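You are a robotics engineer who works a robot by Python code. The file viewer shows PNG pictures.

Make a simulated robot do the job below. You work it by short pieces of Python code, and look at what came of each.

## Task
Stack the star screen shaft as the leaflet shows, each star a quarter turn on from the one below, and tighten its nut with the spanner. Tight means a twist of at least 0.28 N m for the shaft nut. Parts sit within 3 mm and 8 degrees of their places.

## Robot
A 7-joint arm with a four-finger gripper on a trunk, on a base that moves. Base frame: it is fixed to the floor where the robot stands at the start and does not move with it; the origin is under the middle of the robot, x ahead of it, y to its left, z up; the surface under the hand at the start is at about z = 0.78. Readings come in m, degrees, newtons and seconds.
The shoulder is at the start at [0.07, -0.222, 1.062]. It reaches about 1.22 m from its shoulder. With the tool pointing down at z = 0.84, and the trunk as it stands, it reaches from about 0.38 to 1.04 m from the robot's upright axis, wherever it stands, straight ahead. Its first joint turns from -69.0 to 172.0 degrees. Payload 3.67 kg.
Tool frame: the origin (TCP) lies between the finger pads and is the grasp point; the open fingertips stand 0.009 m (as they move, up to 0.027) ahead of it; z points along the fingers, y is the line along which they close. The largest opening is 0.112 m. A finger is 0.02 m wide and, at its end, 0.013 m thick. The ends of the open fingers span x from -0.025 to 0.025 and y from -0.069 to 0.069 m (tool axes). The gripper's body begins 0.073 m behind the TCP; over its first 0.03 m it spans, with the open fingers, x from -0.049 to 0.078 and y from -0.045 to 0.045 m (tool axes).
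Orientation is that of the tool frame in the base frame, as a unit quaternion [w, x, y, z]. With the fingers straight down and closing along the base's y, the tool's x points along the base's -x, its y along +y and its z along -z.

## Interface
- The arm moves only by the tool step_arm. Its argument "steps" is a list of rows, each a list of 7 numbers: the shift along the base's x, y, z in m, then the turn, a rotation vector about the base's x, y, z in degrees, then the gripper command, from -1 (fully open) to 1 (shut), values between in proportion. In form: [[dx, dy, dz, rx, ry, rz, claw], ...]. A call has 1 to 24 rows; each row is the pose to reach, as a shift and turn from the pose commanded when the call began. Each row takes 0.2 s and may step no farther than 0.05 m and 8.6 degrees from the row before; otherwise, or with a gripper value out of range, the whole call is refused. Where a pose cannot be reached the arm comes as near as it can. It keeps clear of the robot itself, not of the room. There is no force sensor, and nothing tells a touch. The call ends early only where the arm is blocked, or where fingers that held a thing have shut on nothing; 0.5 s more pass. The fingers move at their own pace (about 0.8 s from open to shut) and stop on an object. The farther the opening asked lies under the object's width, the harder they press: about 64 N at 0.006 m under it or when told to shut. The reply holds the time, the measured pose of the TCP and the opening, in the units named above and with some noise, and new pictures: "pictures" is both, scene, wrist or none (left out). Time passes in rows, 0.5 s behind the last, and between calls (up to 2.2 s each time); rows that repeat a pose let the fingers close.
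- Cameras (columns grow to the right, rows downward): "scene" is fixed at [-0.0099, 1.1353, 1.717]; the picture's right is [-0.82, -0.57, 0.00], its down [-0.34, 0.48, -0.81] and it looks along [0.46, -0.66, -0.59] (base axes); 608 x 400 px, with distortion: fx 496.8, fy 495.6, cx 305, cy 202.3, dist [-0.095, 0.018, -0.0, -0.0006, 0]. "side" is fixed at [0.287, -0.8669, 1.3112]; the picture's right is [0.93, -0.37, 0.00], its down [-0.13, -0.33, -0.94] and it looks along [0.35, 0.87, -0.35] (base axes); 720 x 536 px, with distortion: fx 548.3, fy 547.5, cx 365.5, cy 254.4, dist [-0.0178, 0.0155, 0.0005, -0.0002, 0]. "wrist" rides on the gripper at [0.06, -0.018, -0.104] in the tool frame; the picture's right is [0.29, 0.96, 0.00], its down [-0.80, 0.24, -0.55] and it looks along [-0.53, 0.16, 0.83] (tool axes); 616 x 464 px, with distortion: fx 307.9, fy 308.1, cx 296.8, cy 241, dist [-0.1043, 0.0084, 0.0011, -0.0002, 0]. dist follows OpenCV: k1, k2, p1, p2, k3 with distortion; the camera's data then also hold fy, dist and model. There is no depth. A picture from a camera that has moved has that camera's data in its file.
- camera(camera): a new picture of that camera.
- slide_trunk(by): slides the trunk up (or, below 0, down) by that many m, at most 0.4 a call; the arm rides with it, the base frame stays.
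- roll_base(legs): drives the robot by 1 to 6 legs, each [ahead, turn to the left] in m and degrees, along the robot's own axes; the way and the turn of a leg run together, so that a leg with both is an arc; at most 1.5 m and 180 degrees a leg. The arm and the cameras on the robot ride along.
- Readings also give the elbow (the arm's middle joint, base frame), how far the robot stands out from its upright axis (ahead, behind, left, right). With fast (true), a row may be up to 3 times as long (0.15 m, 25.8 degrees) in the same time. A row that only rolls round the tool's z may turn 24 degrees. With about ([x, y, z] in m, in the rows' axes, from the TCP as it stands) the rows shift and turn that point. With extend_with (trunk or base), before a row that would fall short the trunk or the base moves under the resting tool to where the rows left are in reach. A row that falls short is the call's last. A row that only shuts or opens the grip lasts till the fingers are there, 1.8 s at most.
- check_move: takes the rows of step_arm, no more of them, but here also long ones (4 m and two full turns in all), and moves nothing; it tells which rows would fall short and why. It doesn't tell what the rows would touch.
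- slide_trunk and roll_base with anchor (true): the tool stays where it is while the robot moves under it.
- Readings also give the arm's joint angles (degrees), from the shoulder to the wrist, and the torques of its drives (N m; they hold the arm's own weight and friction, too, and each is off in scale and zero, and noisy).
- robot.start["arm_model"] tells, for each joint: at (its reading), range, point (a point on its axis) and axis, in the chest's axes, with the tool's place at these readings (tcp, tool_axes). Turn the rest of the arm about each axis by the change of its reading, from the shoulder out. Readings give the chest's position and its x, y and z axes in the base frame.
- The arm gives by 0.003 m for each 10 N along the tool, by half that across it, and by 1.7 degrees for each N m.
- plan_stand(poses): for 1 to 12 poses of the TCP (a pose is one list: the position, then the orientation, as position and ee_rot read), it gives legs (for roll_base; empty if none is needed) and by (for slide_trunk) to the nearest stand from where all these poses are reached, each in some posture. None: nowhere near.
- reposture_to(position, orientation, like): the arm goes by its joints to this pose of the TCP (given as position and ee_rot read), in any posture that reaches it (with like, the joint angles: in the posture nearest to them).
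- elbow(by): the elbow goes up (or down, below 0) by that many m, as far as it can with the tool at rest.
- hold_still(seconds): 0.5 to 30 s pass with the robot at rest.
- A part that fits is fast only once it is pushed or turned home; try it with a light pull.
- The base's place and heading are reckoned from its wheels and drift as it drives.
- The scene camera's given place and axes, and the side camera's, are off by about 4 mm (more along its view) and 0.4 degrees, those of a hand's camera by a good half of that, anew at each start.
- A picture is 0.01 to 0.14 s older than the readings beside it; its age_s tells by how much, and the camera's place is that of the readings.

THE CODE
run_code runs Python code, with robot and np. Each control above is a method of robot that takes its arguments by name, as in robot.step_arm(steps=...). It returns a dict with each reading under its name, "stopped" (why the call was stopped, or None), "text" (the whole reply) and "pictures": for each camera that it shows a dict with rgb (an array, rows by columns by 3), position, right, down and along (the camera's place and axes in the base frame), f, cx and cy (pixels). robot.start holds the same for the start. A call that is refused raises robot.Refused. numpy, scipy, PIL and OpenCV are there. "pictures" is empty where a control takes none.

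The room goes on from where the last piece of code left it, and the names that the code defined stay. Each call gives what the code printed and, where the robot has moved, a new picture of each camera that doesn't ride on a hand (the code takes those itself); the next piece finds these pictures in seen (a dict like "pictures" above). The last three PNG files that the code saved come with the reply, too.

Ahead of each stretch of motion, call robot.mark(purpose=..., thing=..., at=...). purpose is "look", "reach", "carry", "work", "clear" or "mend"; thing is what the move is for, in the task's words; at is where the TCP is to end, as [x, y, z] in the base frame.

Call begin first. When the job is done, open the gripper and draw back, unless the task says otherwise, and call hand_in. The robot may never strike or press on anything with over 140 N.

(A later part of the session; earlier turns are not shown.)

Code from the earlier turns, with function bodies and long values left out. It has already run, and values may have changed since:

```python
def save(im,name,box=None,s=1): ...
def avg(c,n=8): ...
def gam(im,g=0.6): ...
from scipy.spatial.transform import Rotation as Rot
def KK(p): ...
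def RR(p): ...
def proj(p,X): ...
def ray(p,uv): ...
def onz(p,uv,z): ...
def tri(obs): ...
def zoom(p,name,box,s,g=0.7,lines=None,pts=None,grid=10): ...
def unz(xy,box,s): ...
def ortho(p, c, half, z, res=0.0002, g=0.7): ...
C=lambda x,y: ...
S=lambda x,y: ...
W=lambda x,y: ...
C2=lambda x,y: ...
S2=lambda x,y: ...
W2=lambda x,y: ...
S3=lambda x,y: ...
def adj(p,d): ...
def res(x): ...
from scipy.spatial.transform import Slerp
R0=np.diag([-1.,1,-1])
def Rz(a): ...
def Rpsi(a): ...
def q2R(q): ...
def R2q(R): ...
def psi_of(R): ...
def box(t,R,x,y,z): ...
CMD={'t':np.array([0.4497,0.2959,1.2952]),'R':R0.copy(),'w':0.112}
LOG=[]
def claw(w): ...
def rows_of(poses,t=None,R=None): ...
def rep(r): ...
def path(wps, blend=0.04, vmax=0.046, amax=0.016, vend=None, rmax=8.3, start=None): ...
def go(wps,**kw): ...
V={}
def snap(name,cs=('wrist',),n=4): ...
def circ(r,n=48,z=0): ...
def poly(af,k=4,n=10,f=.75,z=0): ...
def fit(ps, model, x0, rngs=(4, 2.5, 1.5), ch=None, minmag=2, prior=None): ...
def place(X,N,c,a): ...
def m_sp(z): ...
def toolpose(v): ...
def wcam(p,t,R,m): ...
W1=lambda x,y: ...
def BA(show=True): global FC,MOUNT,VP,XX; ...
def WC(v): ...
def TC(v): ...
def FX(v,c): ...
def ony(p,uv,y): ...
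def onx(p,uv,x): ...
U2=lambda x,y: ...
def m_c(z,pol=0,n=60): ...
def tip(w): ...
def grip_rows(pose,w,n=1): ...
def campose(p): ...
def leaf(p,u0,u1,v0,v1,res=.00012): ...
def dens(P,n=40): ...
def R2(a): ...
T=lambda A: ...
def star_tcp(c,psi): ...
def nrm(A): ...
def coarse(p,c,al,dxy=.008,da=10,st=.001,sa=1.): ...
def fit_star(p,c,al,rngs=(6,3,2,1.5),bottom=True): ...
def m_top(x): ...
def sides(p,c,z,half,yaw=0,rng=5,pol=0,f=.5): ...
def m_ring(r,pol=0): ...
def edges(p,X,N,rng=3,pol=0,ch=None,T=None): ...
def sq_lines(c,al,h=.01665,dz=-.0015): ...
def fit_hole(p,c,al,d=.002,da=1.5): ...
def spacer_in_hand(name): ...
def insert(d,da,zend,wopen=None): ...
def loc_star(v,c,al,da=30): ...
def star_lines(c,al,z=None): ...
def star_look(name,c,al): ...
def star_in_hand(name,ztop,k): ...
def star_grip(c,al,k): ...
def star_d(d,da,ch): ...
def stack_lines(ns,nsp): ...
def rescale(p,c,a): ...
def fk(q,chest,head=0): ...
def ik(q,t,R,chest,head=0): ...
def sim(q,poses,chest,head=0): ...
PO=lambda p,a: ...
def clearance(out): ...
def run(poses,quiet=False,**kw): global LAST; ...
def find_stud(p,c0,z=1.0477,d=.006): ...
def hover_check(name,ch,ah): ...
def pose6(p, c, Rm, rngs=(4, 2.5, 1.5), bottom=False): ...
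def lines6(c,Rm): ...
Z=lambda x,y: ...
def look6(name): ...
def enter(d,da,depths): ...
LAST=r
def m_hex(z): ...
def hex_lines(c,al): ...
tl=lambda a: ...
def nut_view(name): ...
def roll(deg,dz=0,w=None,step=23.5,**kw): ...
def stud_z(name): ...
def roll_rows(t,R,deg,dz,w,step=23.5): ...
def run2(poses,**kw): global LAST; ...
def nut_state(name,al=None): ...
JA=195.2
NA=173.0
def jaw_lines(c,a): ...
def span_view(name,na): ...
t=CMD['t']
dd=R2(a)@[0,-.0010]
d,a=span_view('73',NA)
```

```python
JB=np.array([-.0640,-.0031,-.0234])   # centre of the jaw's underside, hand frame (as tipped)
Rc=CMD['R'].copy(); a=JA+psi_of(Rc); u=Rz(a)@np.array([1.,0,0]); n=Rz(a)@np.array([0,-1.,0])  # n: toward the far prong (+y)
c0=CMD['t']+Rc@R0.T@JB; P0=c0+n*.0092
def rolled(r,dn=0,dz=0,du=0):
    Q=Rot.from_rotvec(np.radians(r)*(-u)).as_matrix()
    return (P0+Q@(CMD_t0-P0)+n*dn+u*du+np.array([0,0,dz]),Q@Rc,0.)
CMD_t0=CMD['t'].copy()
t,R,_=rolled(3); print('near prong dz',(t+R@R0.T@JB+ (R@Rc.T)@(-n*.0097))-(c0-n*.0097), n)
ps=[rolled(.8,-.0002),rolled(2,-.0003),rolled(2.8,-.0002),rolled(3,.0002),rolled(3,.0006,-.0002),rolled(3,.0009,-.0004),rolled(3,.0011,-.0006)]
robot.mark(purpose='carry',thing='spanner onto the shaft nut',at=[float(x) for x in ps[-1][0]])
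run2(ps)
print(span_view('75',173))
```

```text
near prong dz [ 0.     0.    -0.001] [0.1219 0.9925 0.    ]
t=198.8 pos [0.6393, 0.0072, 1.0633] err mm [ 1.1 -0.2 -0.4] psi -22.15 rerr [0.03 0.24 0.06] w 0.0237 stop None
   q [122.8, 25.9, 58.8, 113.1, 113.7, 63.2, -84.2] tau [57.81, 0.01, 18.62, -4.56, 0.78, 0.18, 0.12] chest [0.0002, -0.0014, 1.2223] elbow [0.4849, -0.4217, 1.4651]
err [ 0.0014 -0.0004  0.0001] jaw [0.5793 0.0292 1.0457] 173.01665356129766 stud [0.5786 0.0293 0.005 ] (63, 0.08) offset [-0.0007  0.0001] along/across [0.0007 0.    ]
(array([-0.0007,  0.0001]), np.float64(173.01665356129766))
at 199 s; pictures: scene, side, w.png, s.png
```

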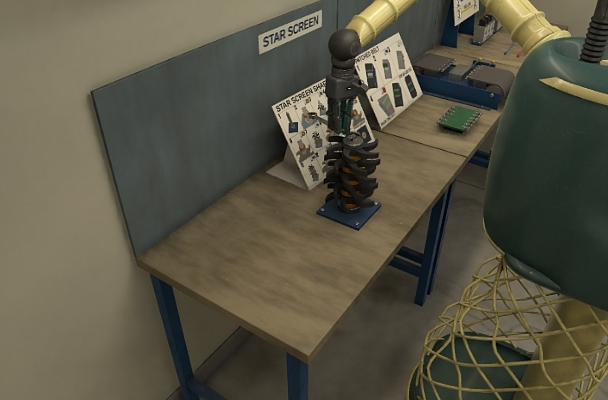

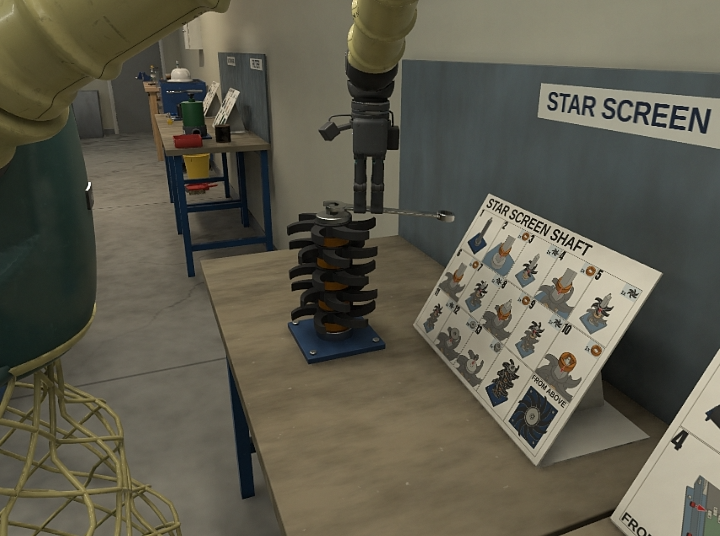

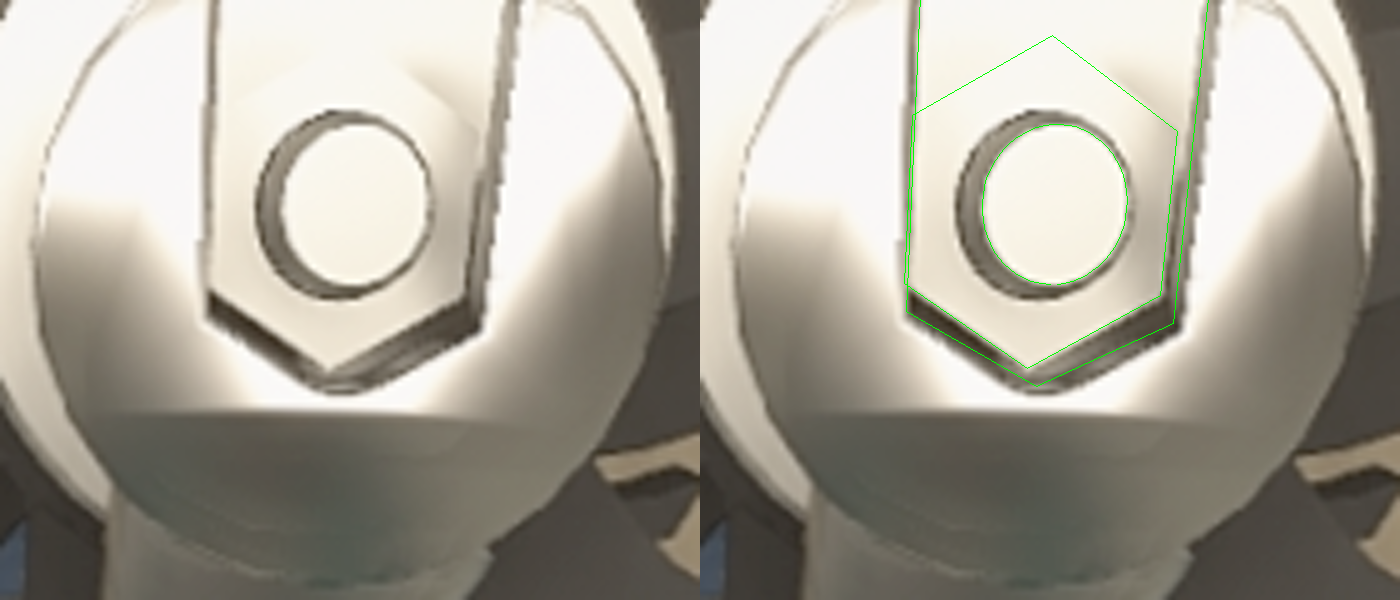

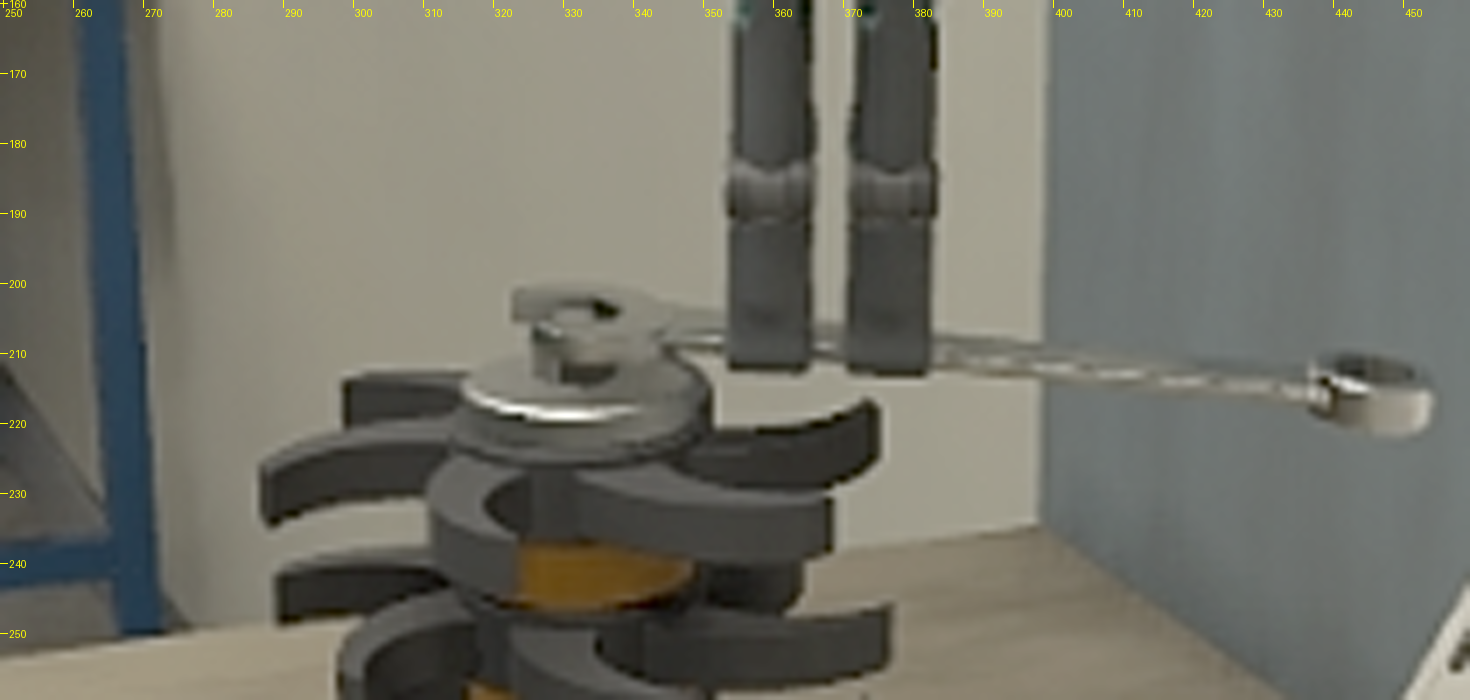

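```python
am=robot.start['arm_model']
print(list(V.keys())[-10:])
def jac(r,P):
    q=np.array(r['joint angles']); C=np.array(r['chest axes']).T; c=np.array(r['chest position'])
    R=np.eye(3); t=np.zeros(3); Jv=[];Jw=[]
    for i in range(7):
        p=R@np.array(am['point'][i])+t; ax=R@np.array(am['axis'][i]); ax/=np.linalg.norm(ax)
        Jw.append(C@ax); Jv.append(np.cross(C@ax,P-(C@p+c)))
        Q=Rot.from_rotvec(ax*np.radians(q[i]-am['at'][i])).as_matrix(); R=Q@R; t=Q@(t-p)+p
    return np.array(Jv),np.array(Jw)
Jv,Jw=jac(LAST,np.array([.583,.029,1.0416])); print(Jv)
for cm,r in LOG[-9:]: print(cm['t'],np.array(r['position'])-cm['t'],r['joint torques'],r['gripper_width'])
ks=[k for k in list(V.keys())[-9:] if 'side' in V[k]]; print(ks)
ims=[np.array(zoom(FX(V[k],'side'),None,(312,190,360,222),14,g=.8,grid=5)) for k in (ks[-6:-3]+ks[-2:])]
ims=ims[-4:]
save(np.vstack([np.hstack(ims[:2]),np.hstack(ims[2:])]),'a.png')
```

```text
['66', '67', '68', '69', '70', '71', '72', '73', '74', '75']
[[ 0.1808 -0.0005  0.513 ]
 [ 0.2119 -0.3337  0.1367]
 [-0.0435  0.3865  0.4152]
 [-0.5785 -0.0328 -0.169 ]
 [-0.2009  0.0841  0.0578]
 [-0.0687 -0.2349 -0.0164]
 [ 0.0207  0.0567  0.003 ]]
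[ 0.596 -0.425  0.832] [ 0.0005  0.0001 -0.0008] [47.95, -14.88, 13.31, -0.49, -0.1, 0.41, -0.03] 0.0334
[ 0.589  -0.4243  0.8088] [ 0.0005 -0.0009 -0.0006] [47.49, -13.87, 11.09, 0.34, 0.42, 0.32, 0.02] 0.0237
[0.6381 0.0066 1.0812] [ 0.0036  0.0001 -0.001 ] [61.58, 3.0, 19.38, -5.96, -0.01, 0.32, 0.1] 0.0237
[0.6381 0.0066 1.077 ] [ 0.0022  0.0008 -0.0011] [61.9, 3.15, 19.37, -6.32, 0.04, 0.38, 0.08] 0.0237
[0.6373 0.0076 1.071 ] [ 0.0009  0.0014 -0.0018] [61.62, 2.63, 18.5, -5.39, 0.05, 0.39, 0.12] 0.0237
[0.6377 0.0066 1.071 ] [ 0.0011  0.001  -0.0005] [60.84, 2.57, 17.47, -6.26, 0.14, 0.39, 0.02] 0.0237
[0.6381 0.0065 1.0655] [0.0017 0.0005 0.0005] [60.22, 2.98, 18.02, -5.47, 0.02, 0.39, 0.0] 0.0237
[0.6382 0.0075 1.0655] [ 0.0024  0.0006 -0.0001] [60.23, 1.01, 17.93, -4.52, 0.47, 0.26, 0.02] 0.0237
[0.6382 0.0074 1.0637] [ 0.0011 -0.0002 -0.0004] [57.81, 0.01, 18.62, -4.56, 0.78, 0.18, 0.12] 0.0237
['67', '68', '69', '70', '71', '72', '73', '74', '75']
at 199 s; pictures: a.png
```

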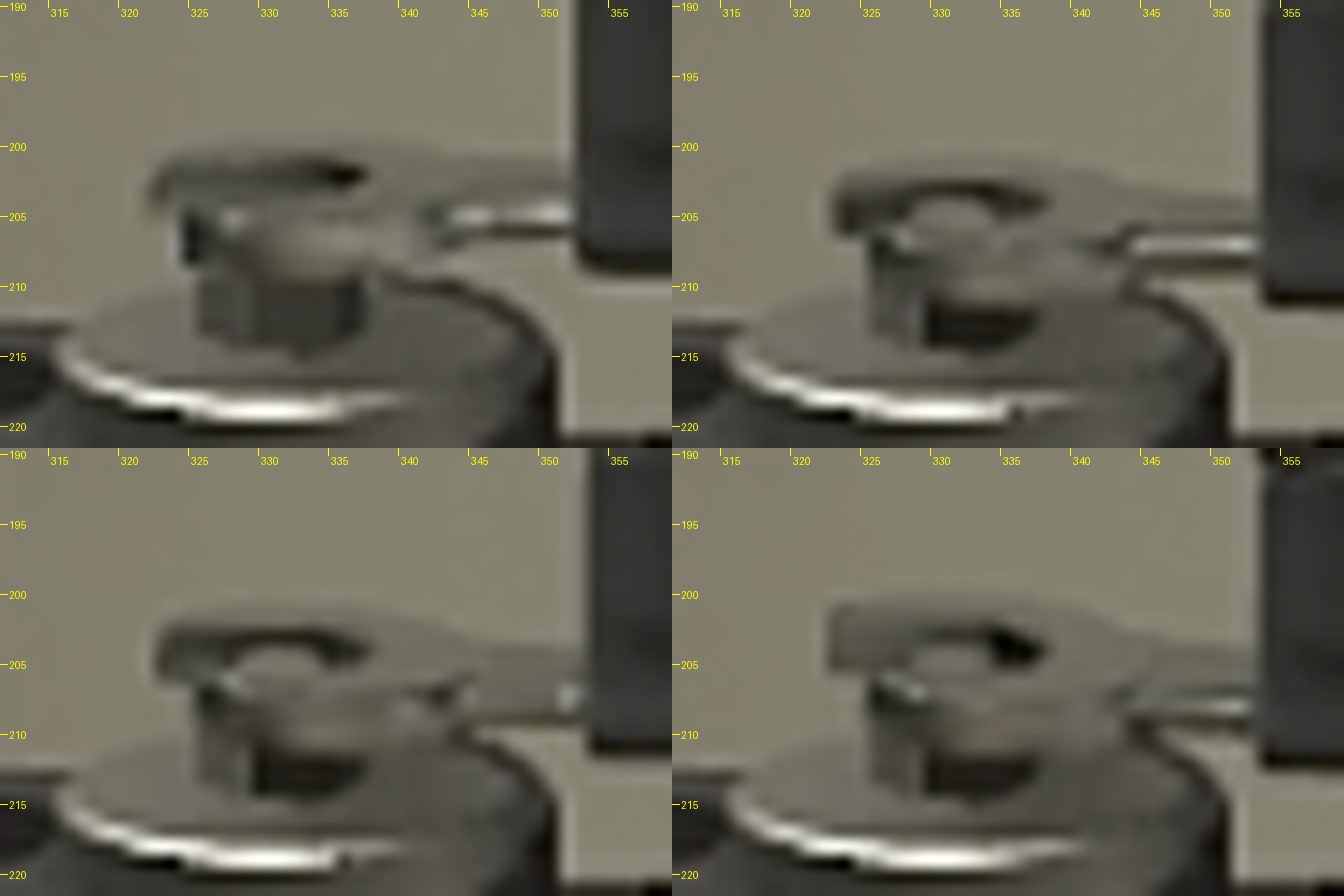

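```python
ps=[rolled(3,.0010,-.0006,-.0008),rolled(3,.0009,-.0006,-.0018),rolled(3,.0008,-.0009,-.0024),rolled(3,.0008,-.0014,-.0026)]
robot.mark(purpose='carry',thing='spanner onto the shaft nut',at=[float(x) for x in ps[-1][0]])
run2(ps)
print(span_view('76',173))
```

```text
t=199.7 pos [0.6417, 0.0078, 1.0616] err mm [ 0.9  1.  -1.3] psi -22.26 rerr [ 0.03  0.24 -0.05] w 0.0237 stop None
   q [122.6, 25.9, 58.6, 113.0, 113.5, 63.1, -84.2] tau [61.11, 1.85, 19.0, -3.98, -0.04, 0.36, 0.03] chest [0.0002, -0.0013, 1.2222] elbow [0.4849, -0.4225, 1.4691]
err [ 0.0008 -0.0001 -0.0007] jaw [0.5812 0.029  1.0441] 172.95742776893135 stud [0.5781 0.0295 0.005 ] (63, 0.09) offset [-0.0031  0.0005] along/across [ 0.0032 -0.0001]
(array([-0.0031,  0.0005]), np.float64(172.95742776893135))
at 200 s; pictures: scene, side, w.png, s.png
```

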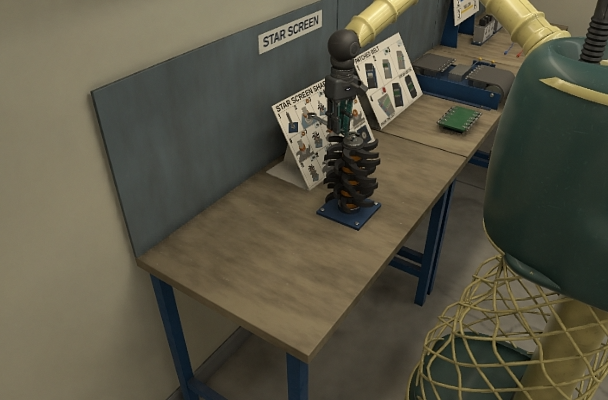

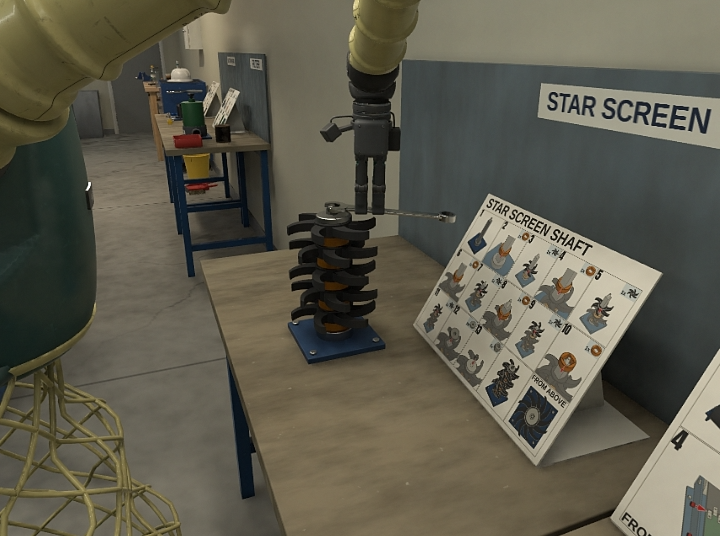

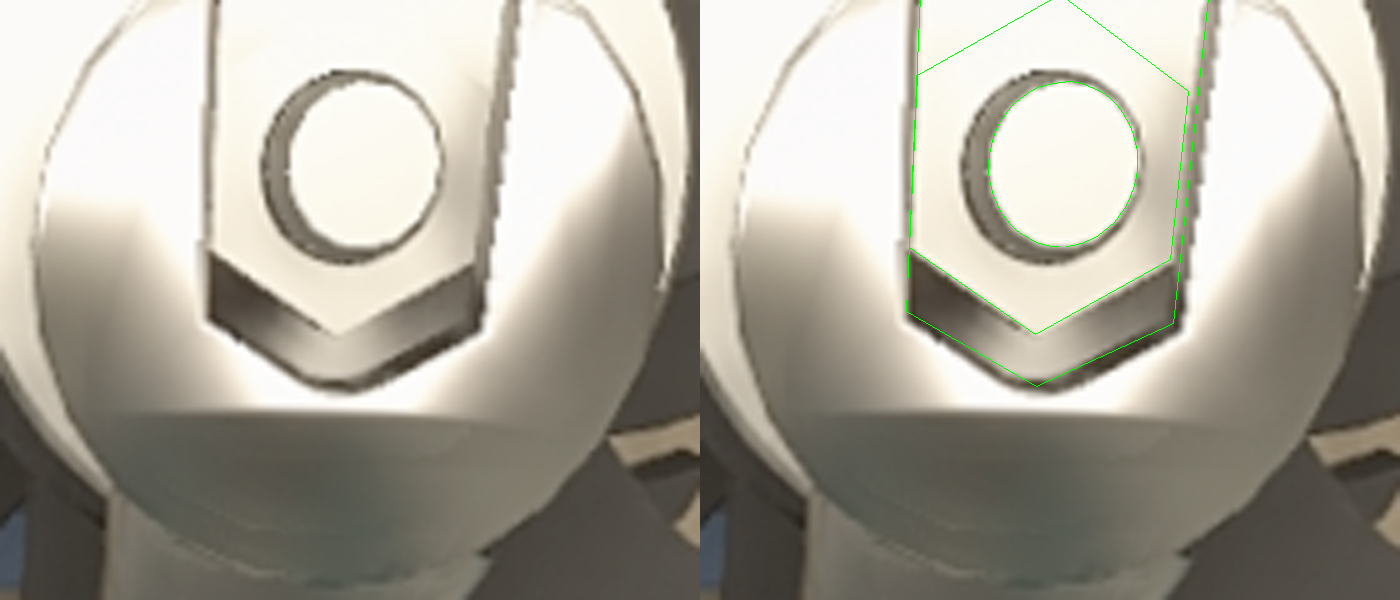

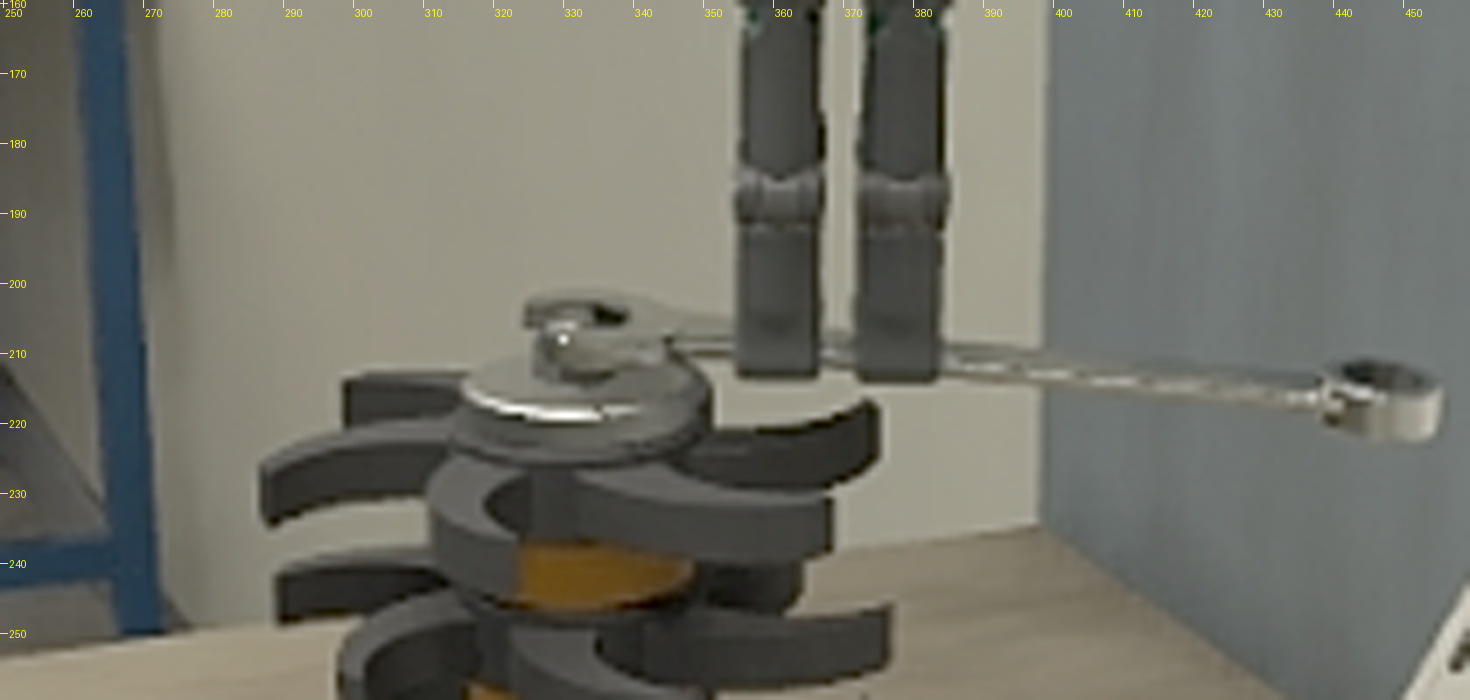

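```python
PV=np.array([-.017,0,-.023])
def span_model(tt,Rm,tilt):
    Q=Rot.from_rotvec([0,np.radians(tilt),0]).as_matrix(); H=Rm@R0.T
    th=np.linspace(0,2*np.pi,25); C=np.c_[np.cos(th),np.sin(th),0*th]
    L=[C*.0155+[.137,0,-.018],C*.0155+[.137,0,-.028],C*.022+[-.066,-.003,-.019],C*.022+[-.066,-.003,-.027]]
    return [((l-PV)@Q.T+PV)@H.T+tt for l in L]
ims=[]
for k,ti in (('71',0),('76',5)):
    tt,Rm=toolpose(V[k]); ims.append(np.array(zoom(FX(V[k],'side'),None,(310,190,460,230),9,g=.7,grid=10,lines=span_model(tt,Rm,ti))))
save(np.vstack(ims),'a.png')
```

```text
at 200 s; pictures: a.png
```

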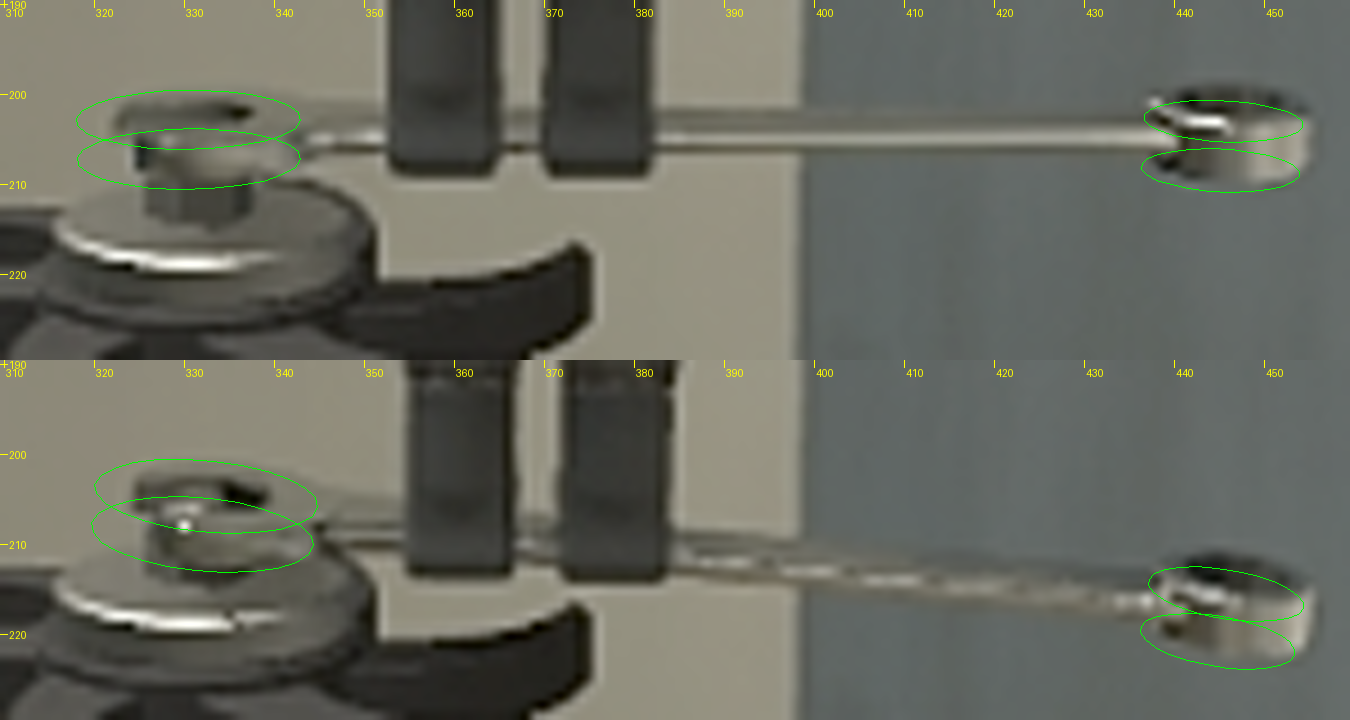

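```python
JU=np.array([-.0643,-.0031,-.0223]); TILT=4.3
def RS(psi,tilt=None): return Rz(psi)@Rot.from_rotvec([0,-np.radians(TILT if tilt is None else tilt),0]).as_matrix()@R0
print(np.abs(RS(-22.2,0)-Rpsi(-22.2)).max())
cu=CMD['t']+CMD['R']@R0.T@JU; ce=cu+u*.0010; ce[2]=1.0340; print(cu,ce)
sl=Slerp([0,1],Rot.from_matrix([CMD['R'],RS(-22.2)]))
ps=[]
for s,sz in zip([.04,.15,.35,.6,.85,1],[.15,.35,.55,.75,.9,1]):
    R=sl(s).as_matrix(); c=cu+(ce-cu)*np.array([s,s,sz]); ps.append((c-R@R0.T@JU,R,0.))
print(ps[-1][0])
robot.mark(purpose='carry',thing='spanner onto the shaft nut',at=[float(x) for x in ps[-1][0]])
run2(ps)
def span_view2(name,tilt=5):
    v=snap(name,('wrist','side','scene'),8); p=WC(v); tt,Rm=toolpose(v); H=Rm@R0.T; c=tt+H@JU; ps_=np.degrees(np.arctan2(H[1,0],H[0,0])); a=JA+ps_
    xs,q=find_stud(p,c,d=.005); d=xs[:2]-c[:2]; print('err',tt-CMD['t'],'rerr',np.degrees(Rot.from_matrix(Rm@CMD['R'].T).as_rotvec()),'jaw underside',c,round(a,2),'stud',xs,q,'along/across',R2(-a)@d)
    bx=(270,0,410,120)
    save(np.hstack([zoom(p,None,bx,5,grid=0,g=1.2),zoom(p,None,bx,5,grid=0,lines=jaw_lines(c+[0,0,.008],a)+hex_lines([xs[0],xs[1],1.0414],a+30)+[m_c(1.0477)(xs)[0]])]),'w.png')
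    zoom(FX(v,'side'),'s.png',(200,160,470,270),5,g=.6,lines=span_model(tt,Rm,tilt)[:2]); return d,a
span_view2('77')
print(robot.camera(camera='side').keys())
```

```text
0.0
[0.5802 0.0293 1.0413] [0.5792 0.0295 1.034 ]
[0.6382 0.0087 1.0611]
t=201.3 pos [0.6396, 0.0099, 1.0608] err mm [ 1.4  1.2 -0.3] psi -21.92 rerr [0.12 0.54 0.27] w 0.0237 stop None
   q [124.5, 23.0, 57.1, 113.9, 110.4, 64.0, -80.6] tau [62.03, 2.64, 19.72, -6.51, 0.08, 0.16, 0.2] chest [0.0003, -0.0015, 1.2222] elbow [0.4857, -0.3947, 1.4859]
err [ 0.0012  0.0002 -0.0003] rerr [0.0566 0.4352 0.1713] jaw underside [0.5802 0.0295 1.0341] 173.18 stud [0.5782 0.0295 0.005 ] (63, 0.09) along/across [0.002  0.0002]
dict_keys(['stopped', 'text', 'taken', 'pictures'])
at 201 s; pictures: scene, side, w.png, s.png
```

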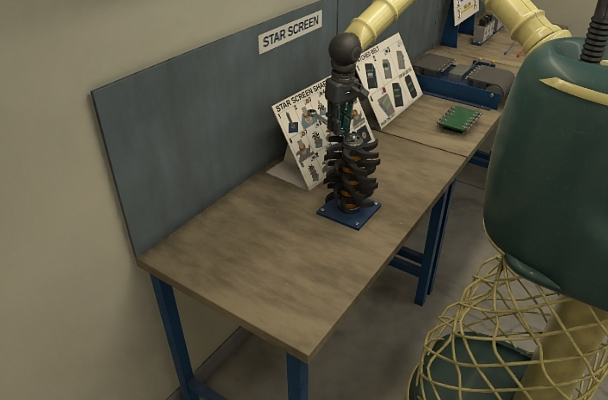

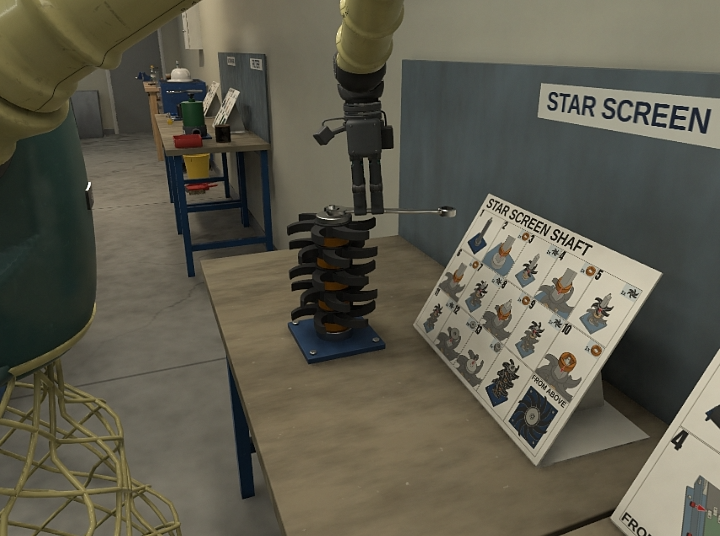

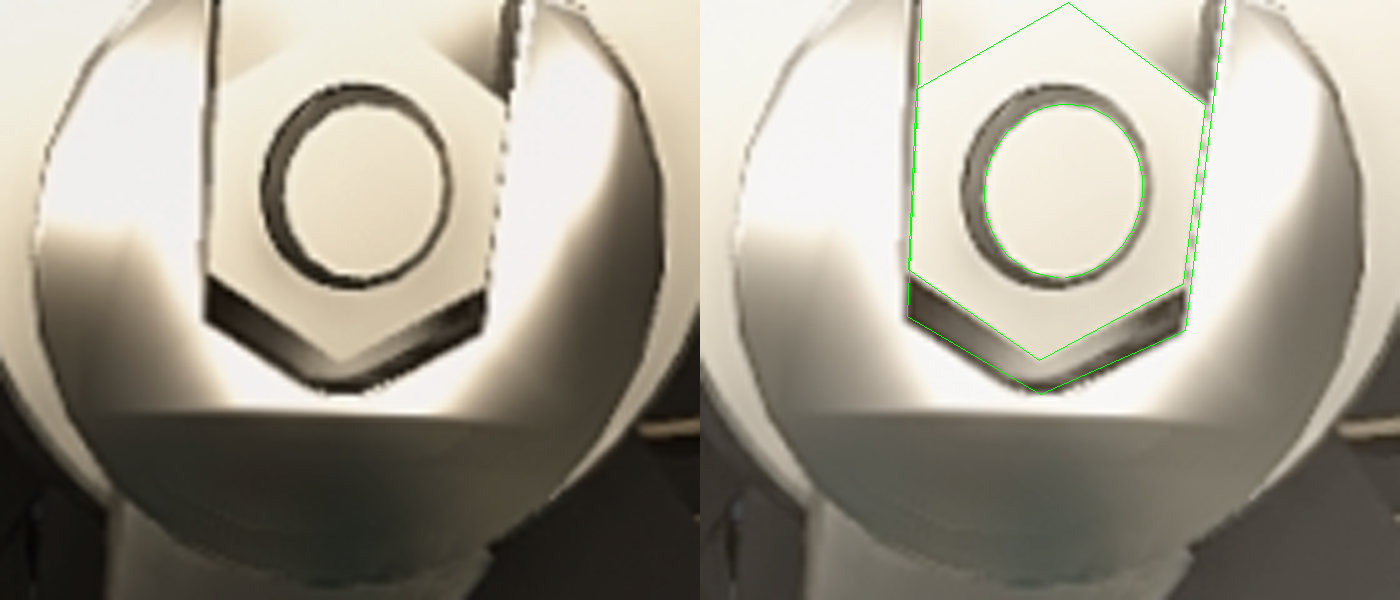

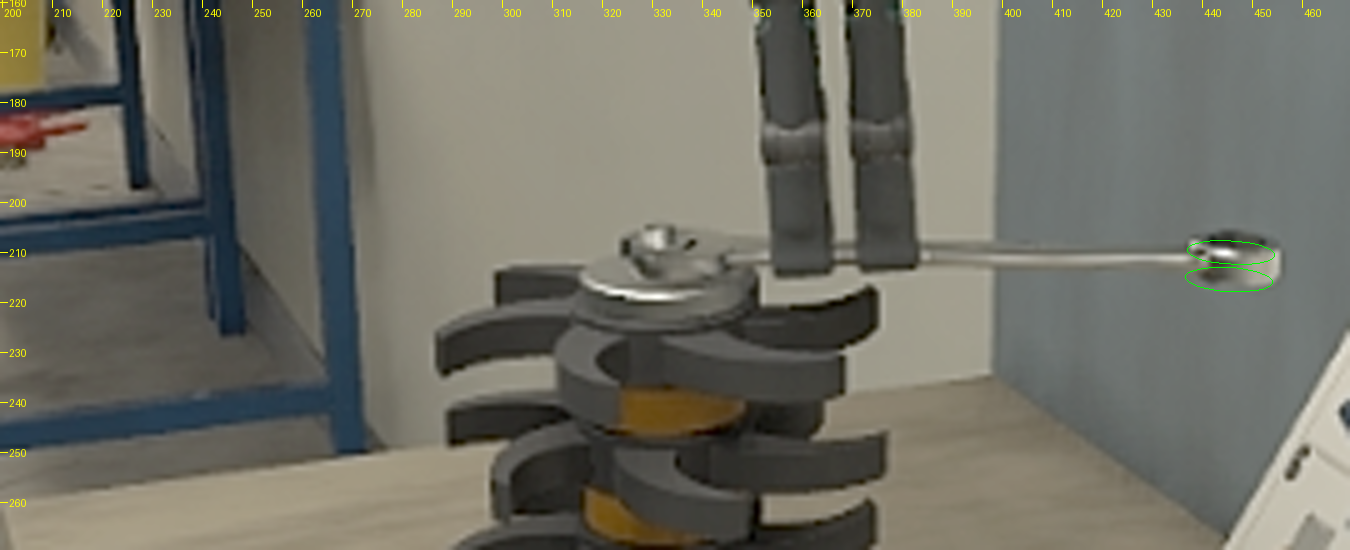

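```python
AX=np.array([.5773,.0285,1.0340]); NH=(CMD['R']@R0.T).T@(AX-(CMD['t']+[0,-.0005,0])); print(NH)
PS0=-22.2; PS=PS0
def sw_pose(psi,ax=None,nh=None):
    R=RS(psi); c=(AX if ax is None else ax)+np.array([0,0,(psi-PS0)/360*.00175]); return (c-R@R0.T@(NH if nh is None else nh),R,0.)
SW=[]
def sw_log(r,psi):
    t=np.array(r['position']); Rm=q2R(r['ee_rot']); e=t-CMD['t']; re=np.degrees(Rot.from_matrix(Rm@CMD['R'].T).as_rotvec())
    eh=Rz(-psi)@e; SW.append((psi,eh,re,np.array(r['joint torques']),r['gripper_width']))
    print('   psi %.1f  err hand mm'%psi,np.round(eh*1e3,1),'yaw lag %.2f'%re[2],'j7',r['joint torques'][6])
A=PS-np.cumsum([2,5,8,8.4,8.4,8.4,7,5,3]); ps=[sw_pose(x) for x in A]
robot.mark(purpose='work',thing='shaft nut, turned with the spanner',at=[float(x) for x in ps[-1][0]])
r=run2(ps); PS=A[-1]; sw_log(r,PS)
span_view2('78')
```

```text
[-0.0659 -0.0042 -0.0222]
t=203.5 pos [0.5975, -0.0306, 1.0596] err mm [ 2.1  2.5 -1.2] psi -77.32 rerr [0.02 0.32 0.07] w 0.0233 stop None
   q [132.3, 22.5, 48.7, 119.8, 116.4, 59.4, -27.8] tau [56.25, 1.56, 15.31, -7.47, 0.13, 0.54, 0.3] chest [0.0003, 0.0001, 1.2232] elbow [0.4507, -0.3949, 1.5356]
   psi -77.4  err hand mm [-2.   2.6 -1.2] yaw lag 0.07 j7 0.3
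err [ 0.0014  0.0013 -0.001 ] rerr [0.0408 0.2428 0.0456] jaw underside [0.58   0.0285 1.0329] 117.86 stud [0.5789 0.0296 0.0051] (63, 0.09) along/across [0.0015 0.0005]
at 204 s; pictures: scene, side, w.png, s.png
```

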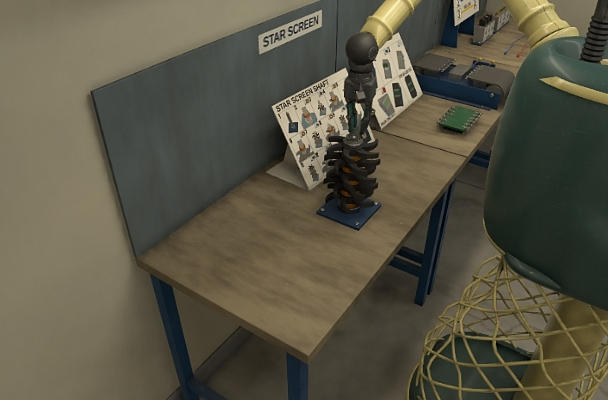

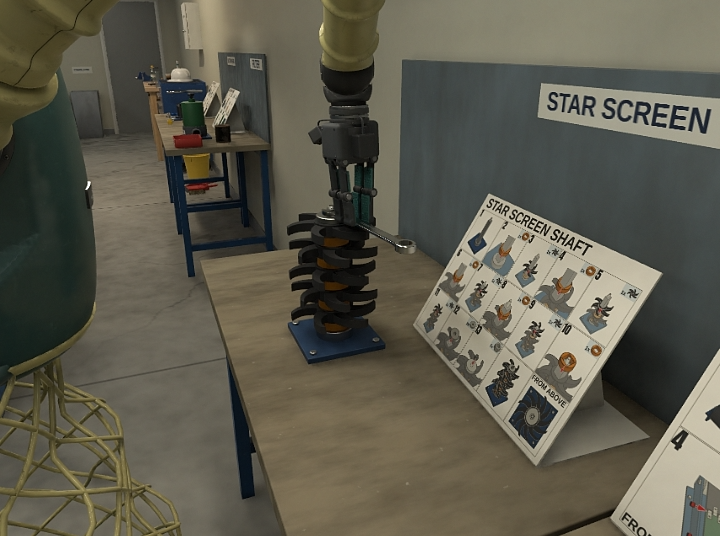

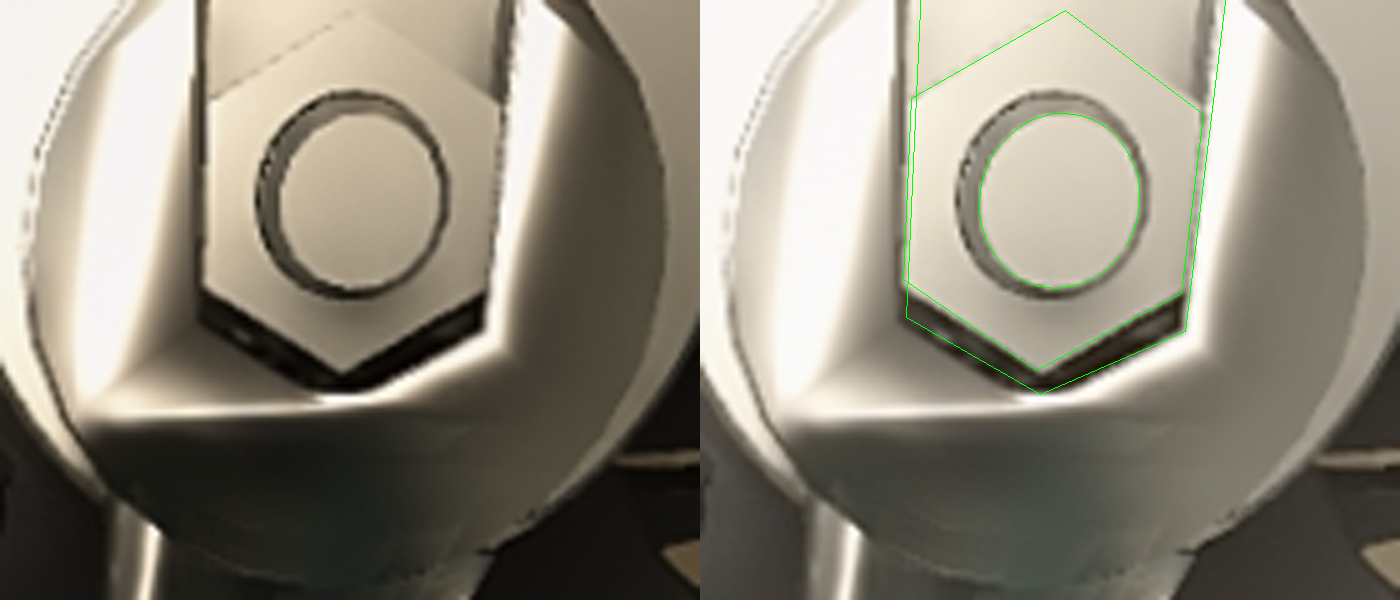

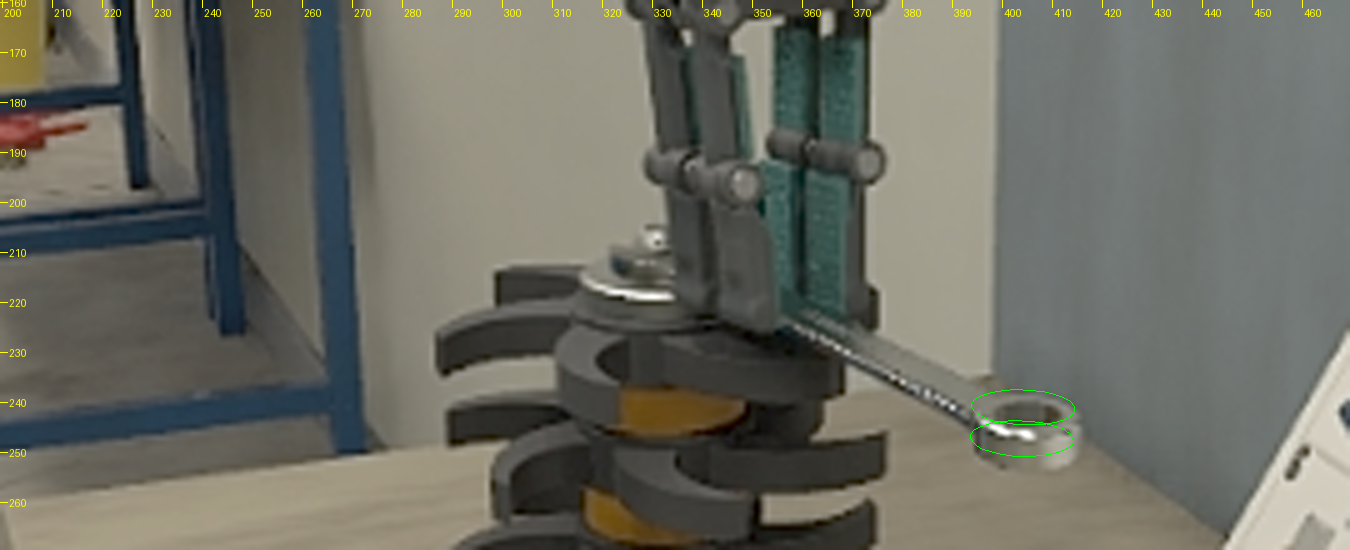

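```python
def span_model2(tt,Rm,tilt,yaw=0):
    Q=Rz(yaw)@Rot.from_rotvec([0,np.radians(tilt),0]).as_matrix(); H=Rm@R0.T
    th=np.linspace(0,2*np.pi,25); C=np.c_[np.cos(th),np.sin(th),0*th]
    L=[C*.0155+[.139,0,-.016],C*.0155+[.139,0,-.026],C*.022+[-.064,-.003,-.019],C*.022+[-.064,-.003,-.027]]
    return [((l-PV)@Q.T+PV)@H.T+tt for l in L]
ims=[]
for k,ti in (('77',5),('78',5)):
    tt,Rm=toolpose(V[k]); ims.append(np.array(zoom(FX(V[k],'scene'),None,(300,95,390,160),8,g=.6,grid=10,lines=span_model2(tt,Rm,ti)[:2])))
save(np.hstack(ims),'a.png')
save(np.hstack([zoom(WC(V[k]),None,(200,0,480,400),2.5,grid=0,g=1.) for k in ('77','78')]),'b.png')
```

```text
at 204 s; pictures: a.png, b.png
```

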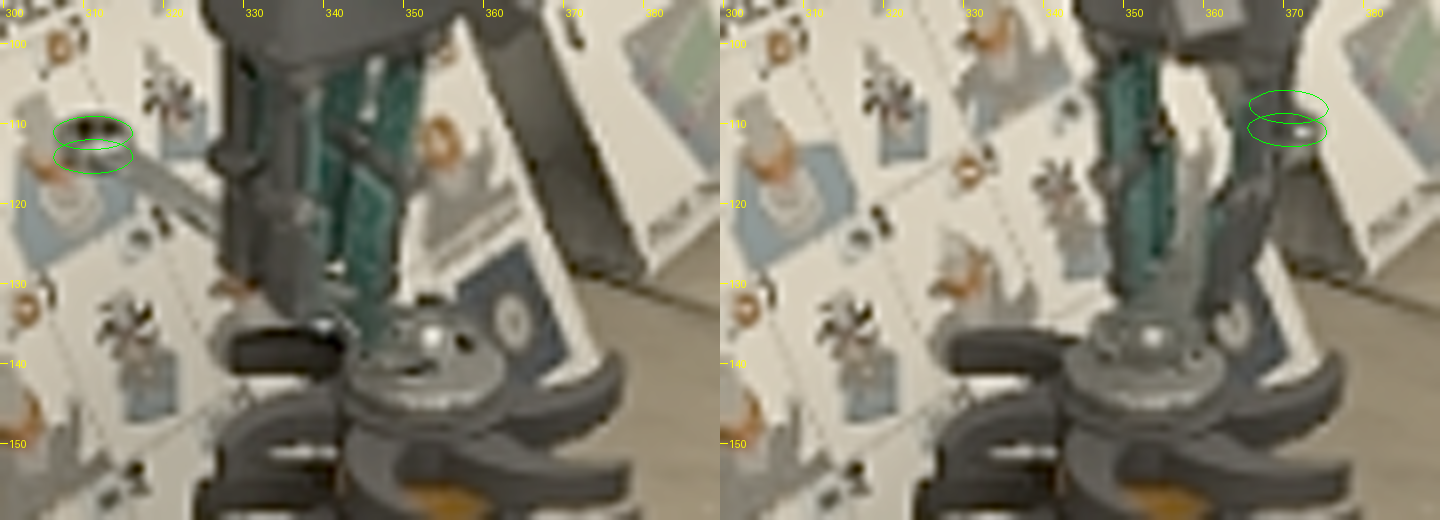

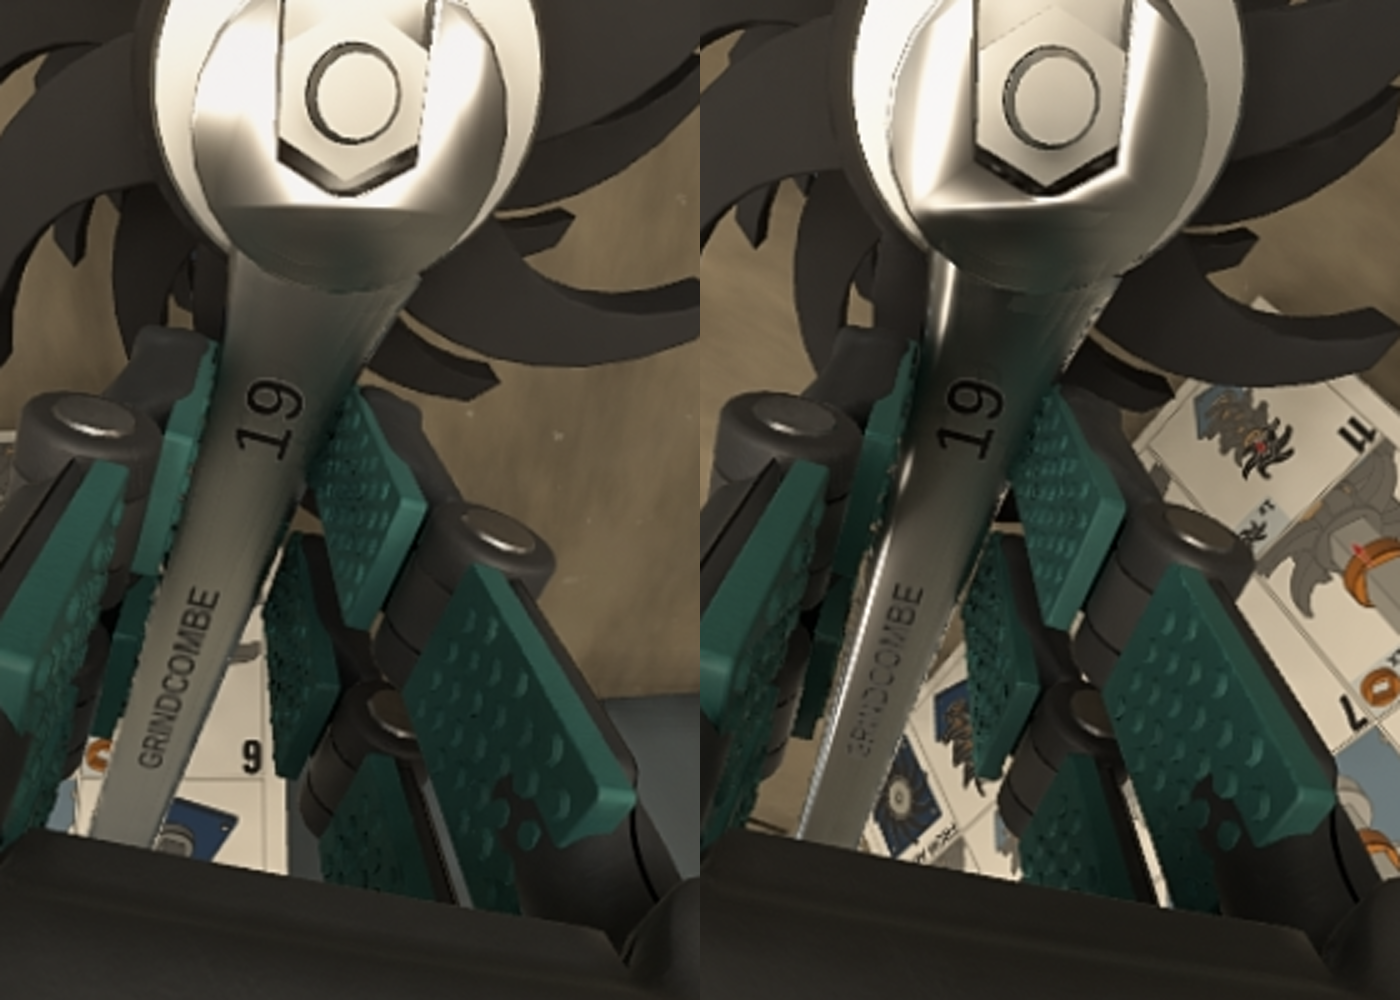

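```python
for cm,r in LOG[-26:]:
    H=cm['R']@R0.T; print(np.round(cm['t'],3),round(np.degrees(np.arctan2(H[1,0],H[0,0]))),r['joint angles'][4:],r['joint torques'][4:],r['gripper_width'])
def wrench(r,base=(.05,.39,.05)):
    Jv,Jw=jac(r,np.array([.5785,.029,1.037])); A=np.c_[Jv[4:,:2],Jw[4:,2]]
    x=np.linalg.solve(A,np.array(r['joint torques'][4:])-base); return x[:2],-x[2]
print(wrench(LAST),wrench(LOG[-2][1]))
```

```text
[0.452 0.    0.836] -77 [68.3, 59.5, 13.2] [-0.26, 0.31, 0.1] 0.0297
[0.455 0.001 0.811] -77 [65.7, 58.7, 13.8] [0.0, 0.32, 0.05] 0.0167
[0.578 0.028 1.085] 65 [106.2, 77.9, -158.9] [0.04, 0.41, 0.01] 0.016
[0.577 0.027 1.076] 65 [105.3, 77.2, -158.5] [-0.13, 0.55, -0.01] 0.016
[0.578 0.027 1.072] 65 [105.1, 77.1, -158.6] [-0.29, 0.58, 0.0] 0.016
[0.578 0.027 1.064] 65 [104.6, 76.7, -158.5] [-0.8, 0.94, -0.04] 0.016
[0.578 0.027 1.063] -75 [112.0, 64.6, -22.8] [-0.27, 1.07, 0.08] 0.016
[0.578 0.027 1.063] 95 [147.3, 38.1, 139.9] [0.14, 0.71, 0.01] 0.016
[0.578 0.027 1.063] 35 [104.9, 76.0, -129.0] [0.12, 0.37, 0.05] 0.0294
[0.577 0.028 1.062] 95 [142.5, 39.7, 144.4] [-0.11, 0.45, 0.03] 0.0159
[0.577 0.028 1.062] 35 [104.5, 76.3, -128.6] [0.13, 0.36, -0.01] 0.0291
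[0.578 0.028 1.062] -108 [112.8, 62.6, 9.9] [-0.64, 1.04, -0.07] 0.0161
[0.578 0.028 1.061] 82 [145.1, 38.8, 155.4] [-0.97, 0.83, -0.05] 0.0161
[0.578 0.028 1.061] 82 [144.9, 38.9, 155.3] [-0.03, 0.37, 0.19] 0.0301
[ 0.596 -0.425  0.832] 178 [95.6, 42.7, 46.7] [-0.1, 0.41, -0.03] 0.0334
[ 0.589 -0.424  0.809] 179 [93.3, 40.6, 48.5] [0.42, 0.32, 0.02] 0.0237
[0.638 0.007 1.081] -23 [115.2, 66.6, -84.4] [-0.01, 0.32, 0.1] 0.0237
[0.638 0.007 1.077] -22 [115.0, 66.0, -84.1] [0.04, 0.38, 0.08] 0.0237
[0.637 0.008 1.071] -22 [114.6, 65.6, -83.7] [0.05, 0.39, 0.12] 0.0237
[0.638 0.007 1.071] -22 [114.6, 65.7, -83.8] [0.14, 0.39, 0.02] 0.0237
[0.638 0.006 1.066] -22 [114.4, 65.4, -83.8] [0.02, 0.39, 0.0] 0.0237
[0.638 0.007 1.066] -22 [114.3, 65.4, -83.7] [0.47, 0.26, 0.02] 0.0237
[0.638 0.007 1.064] -22 [113.7, 63.2, -84.2] [0.78, 0.18, 0.12] 0.0237
[0.641 0.007 1.063] -22 [113.5, 63.1, -84.2] [-0.04, 0.36, 0.03] 0.0237
[0.638 0.009 1.061] -22 [110.4, 64.0, -80.6] [0.08, 0.16, 0.2] 0.0237
[ 0.595 -0.033  1.061] -77 [116.4, 59.4, -27.8] [0.13, 0.54, 0.3] 0.0233
(array([ 0.1307, -0.6461]), np.float64(0.2541675060325753)) (array([0.3812, 0.9191]), np.float64(0.08545244590841225))
at 204 s; pictures: none, as the robot has not moved
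```

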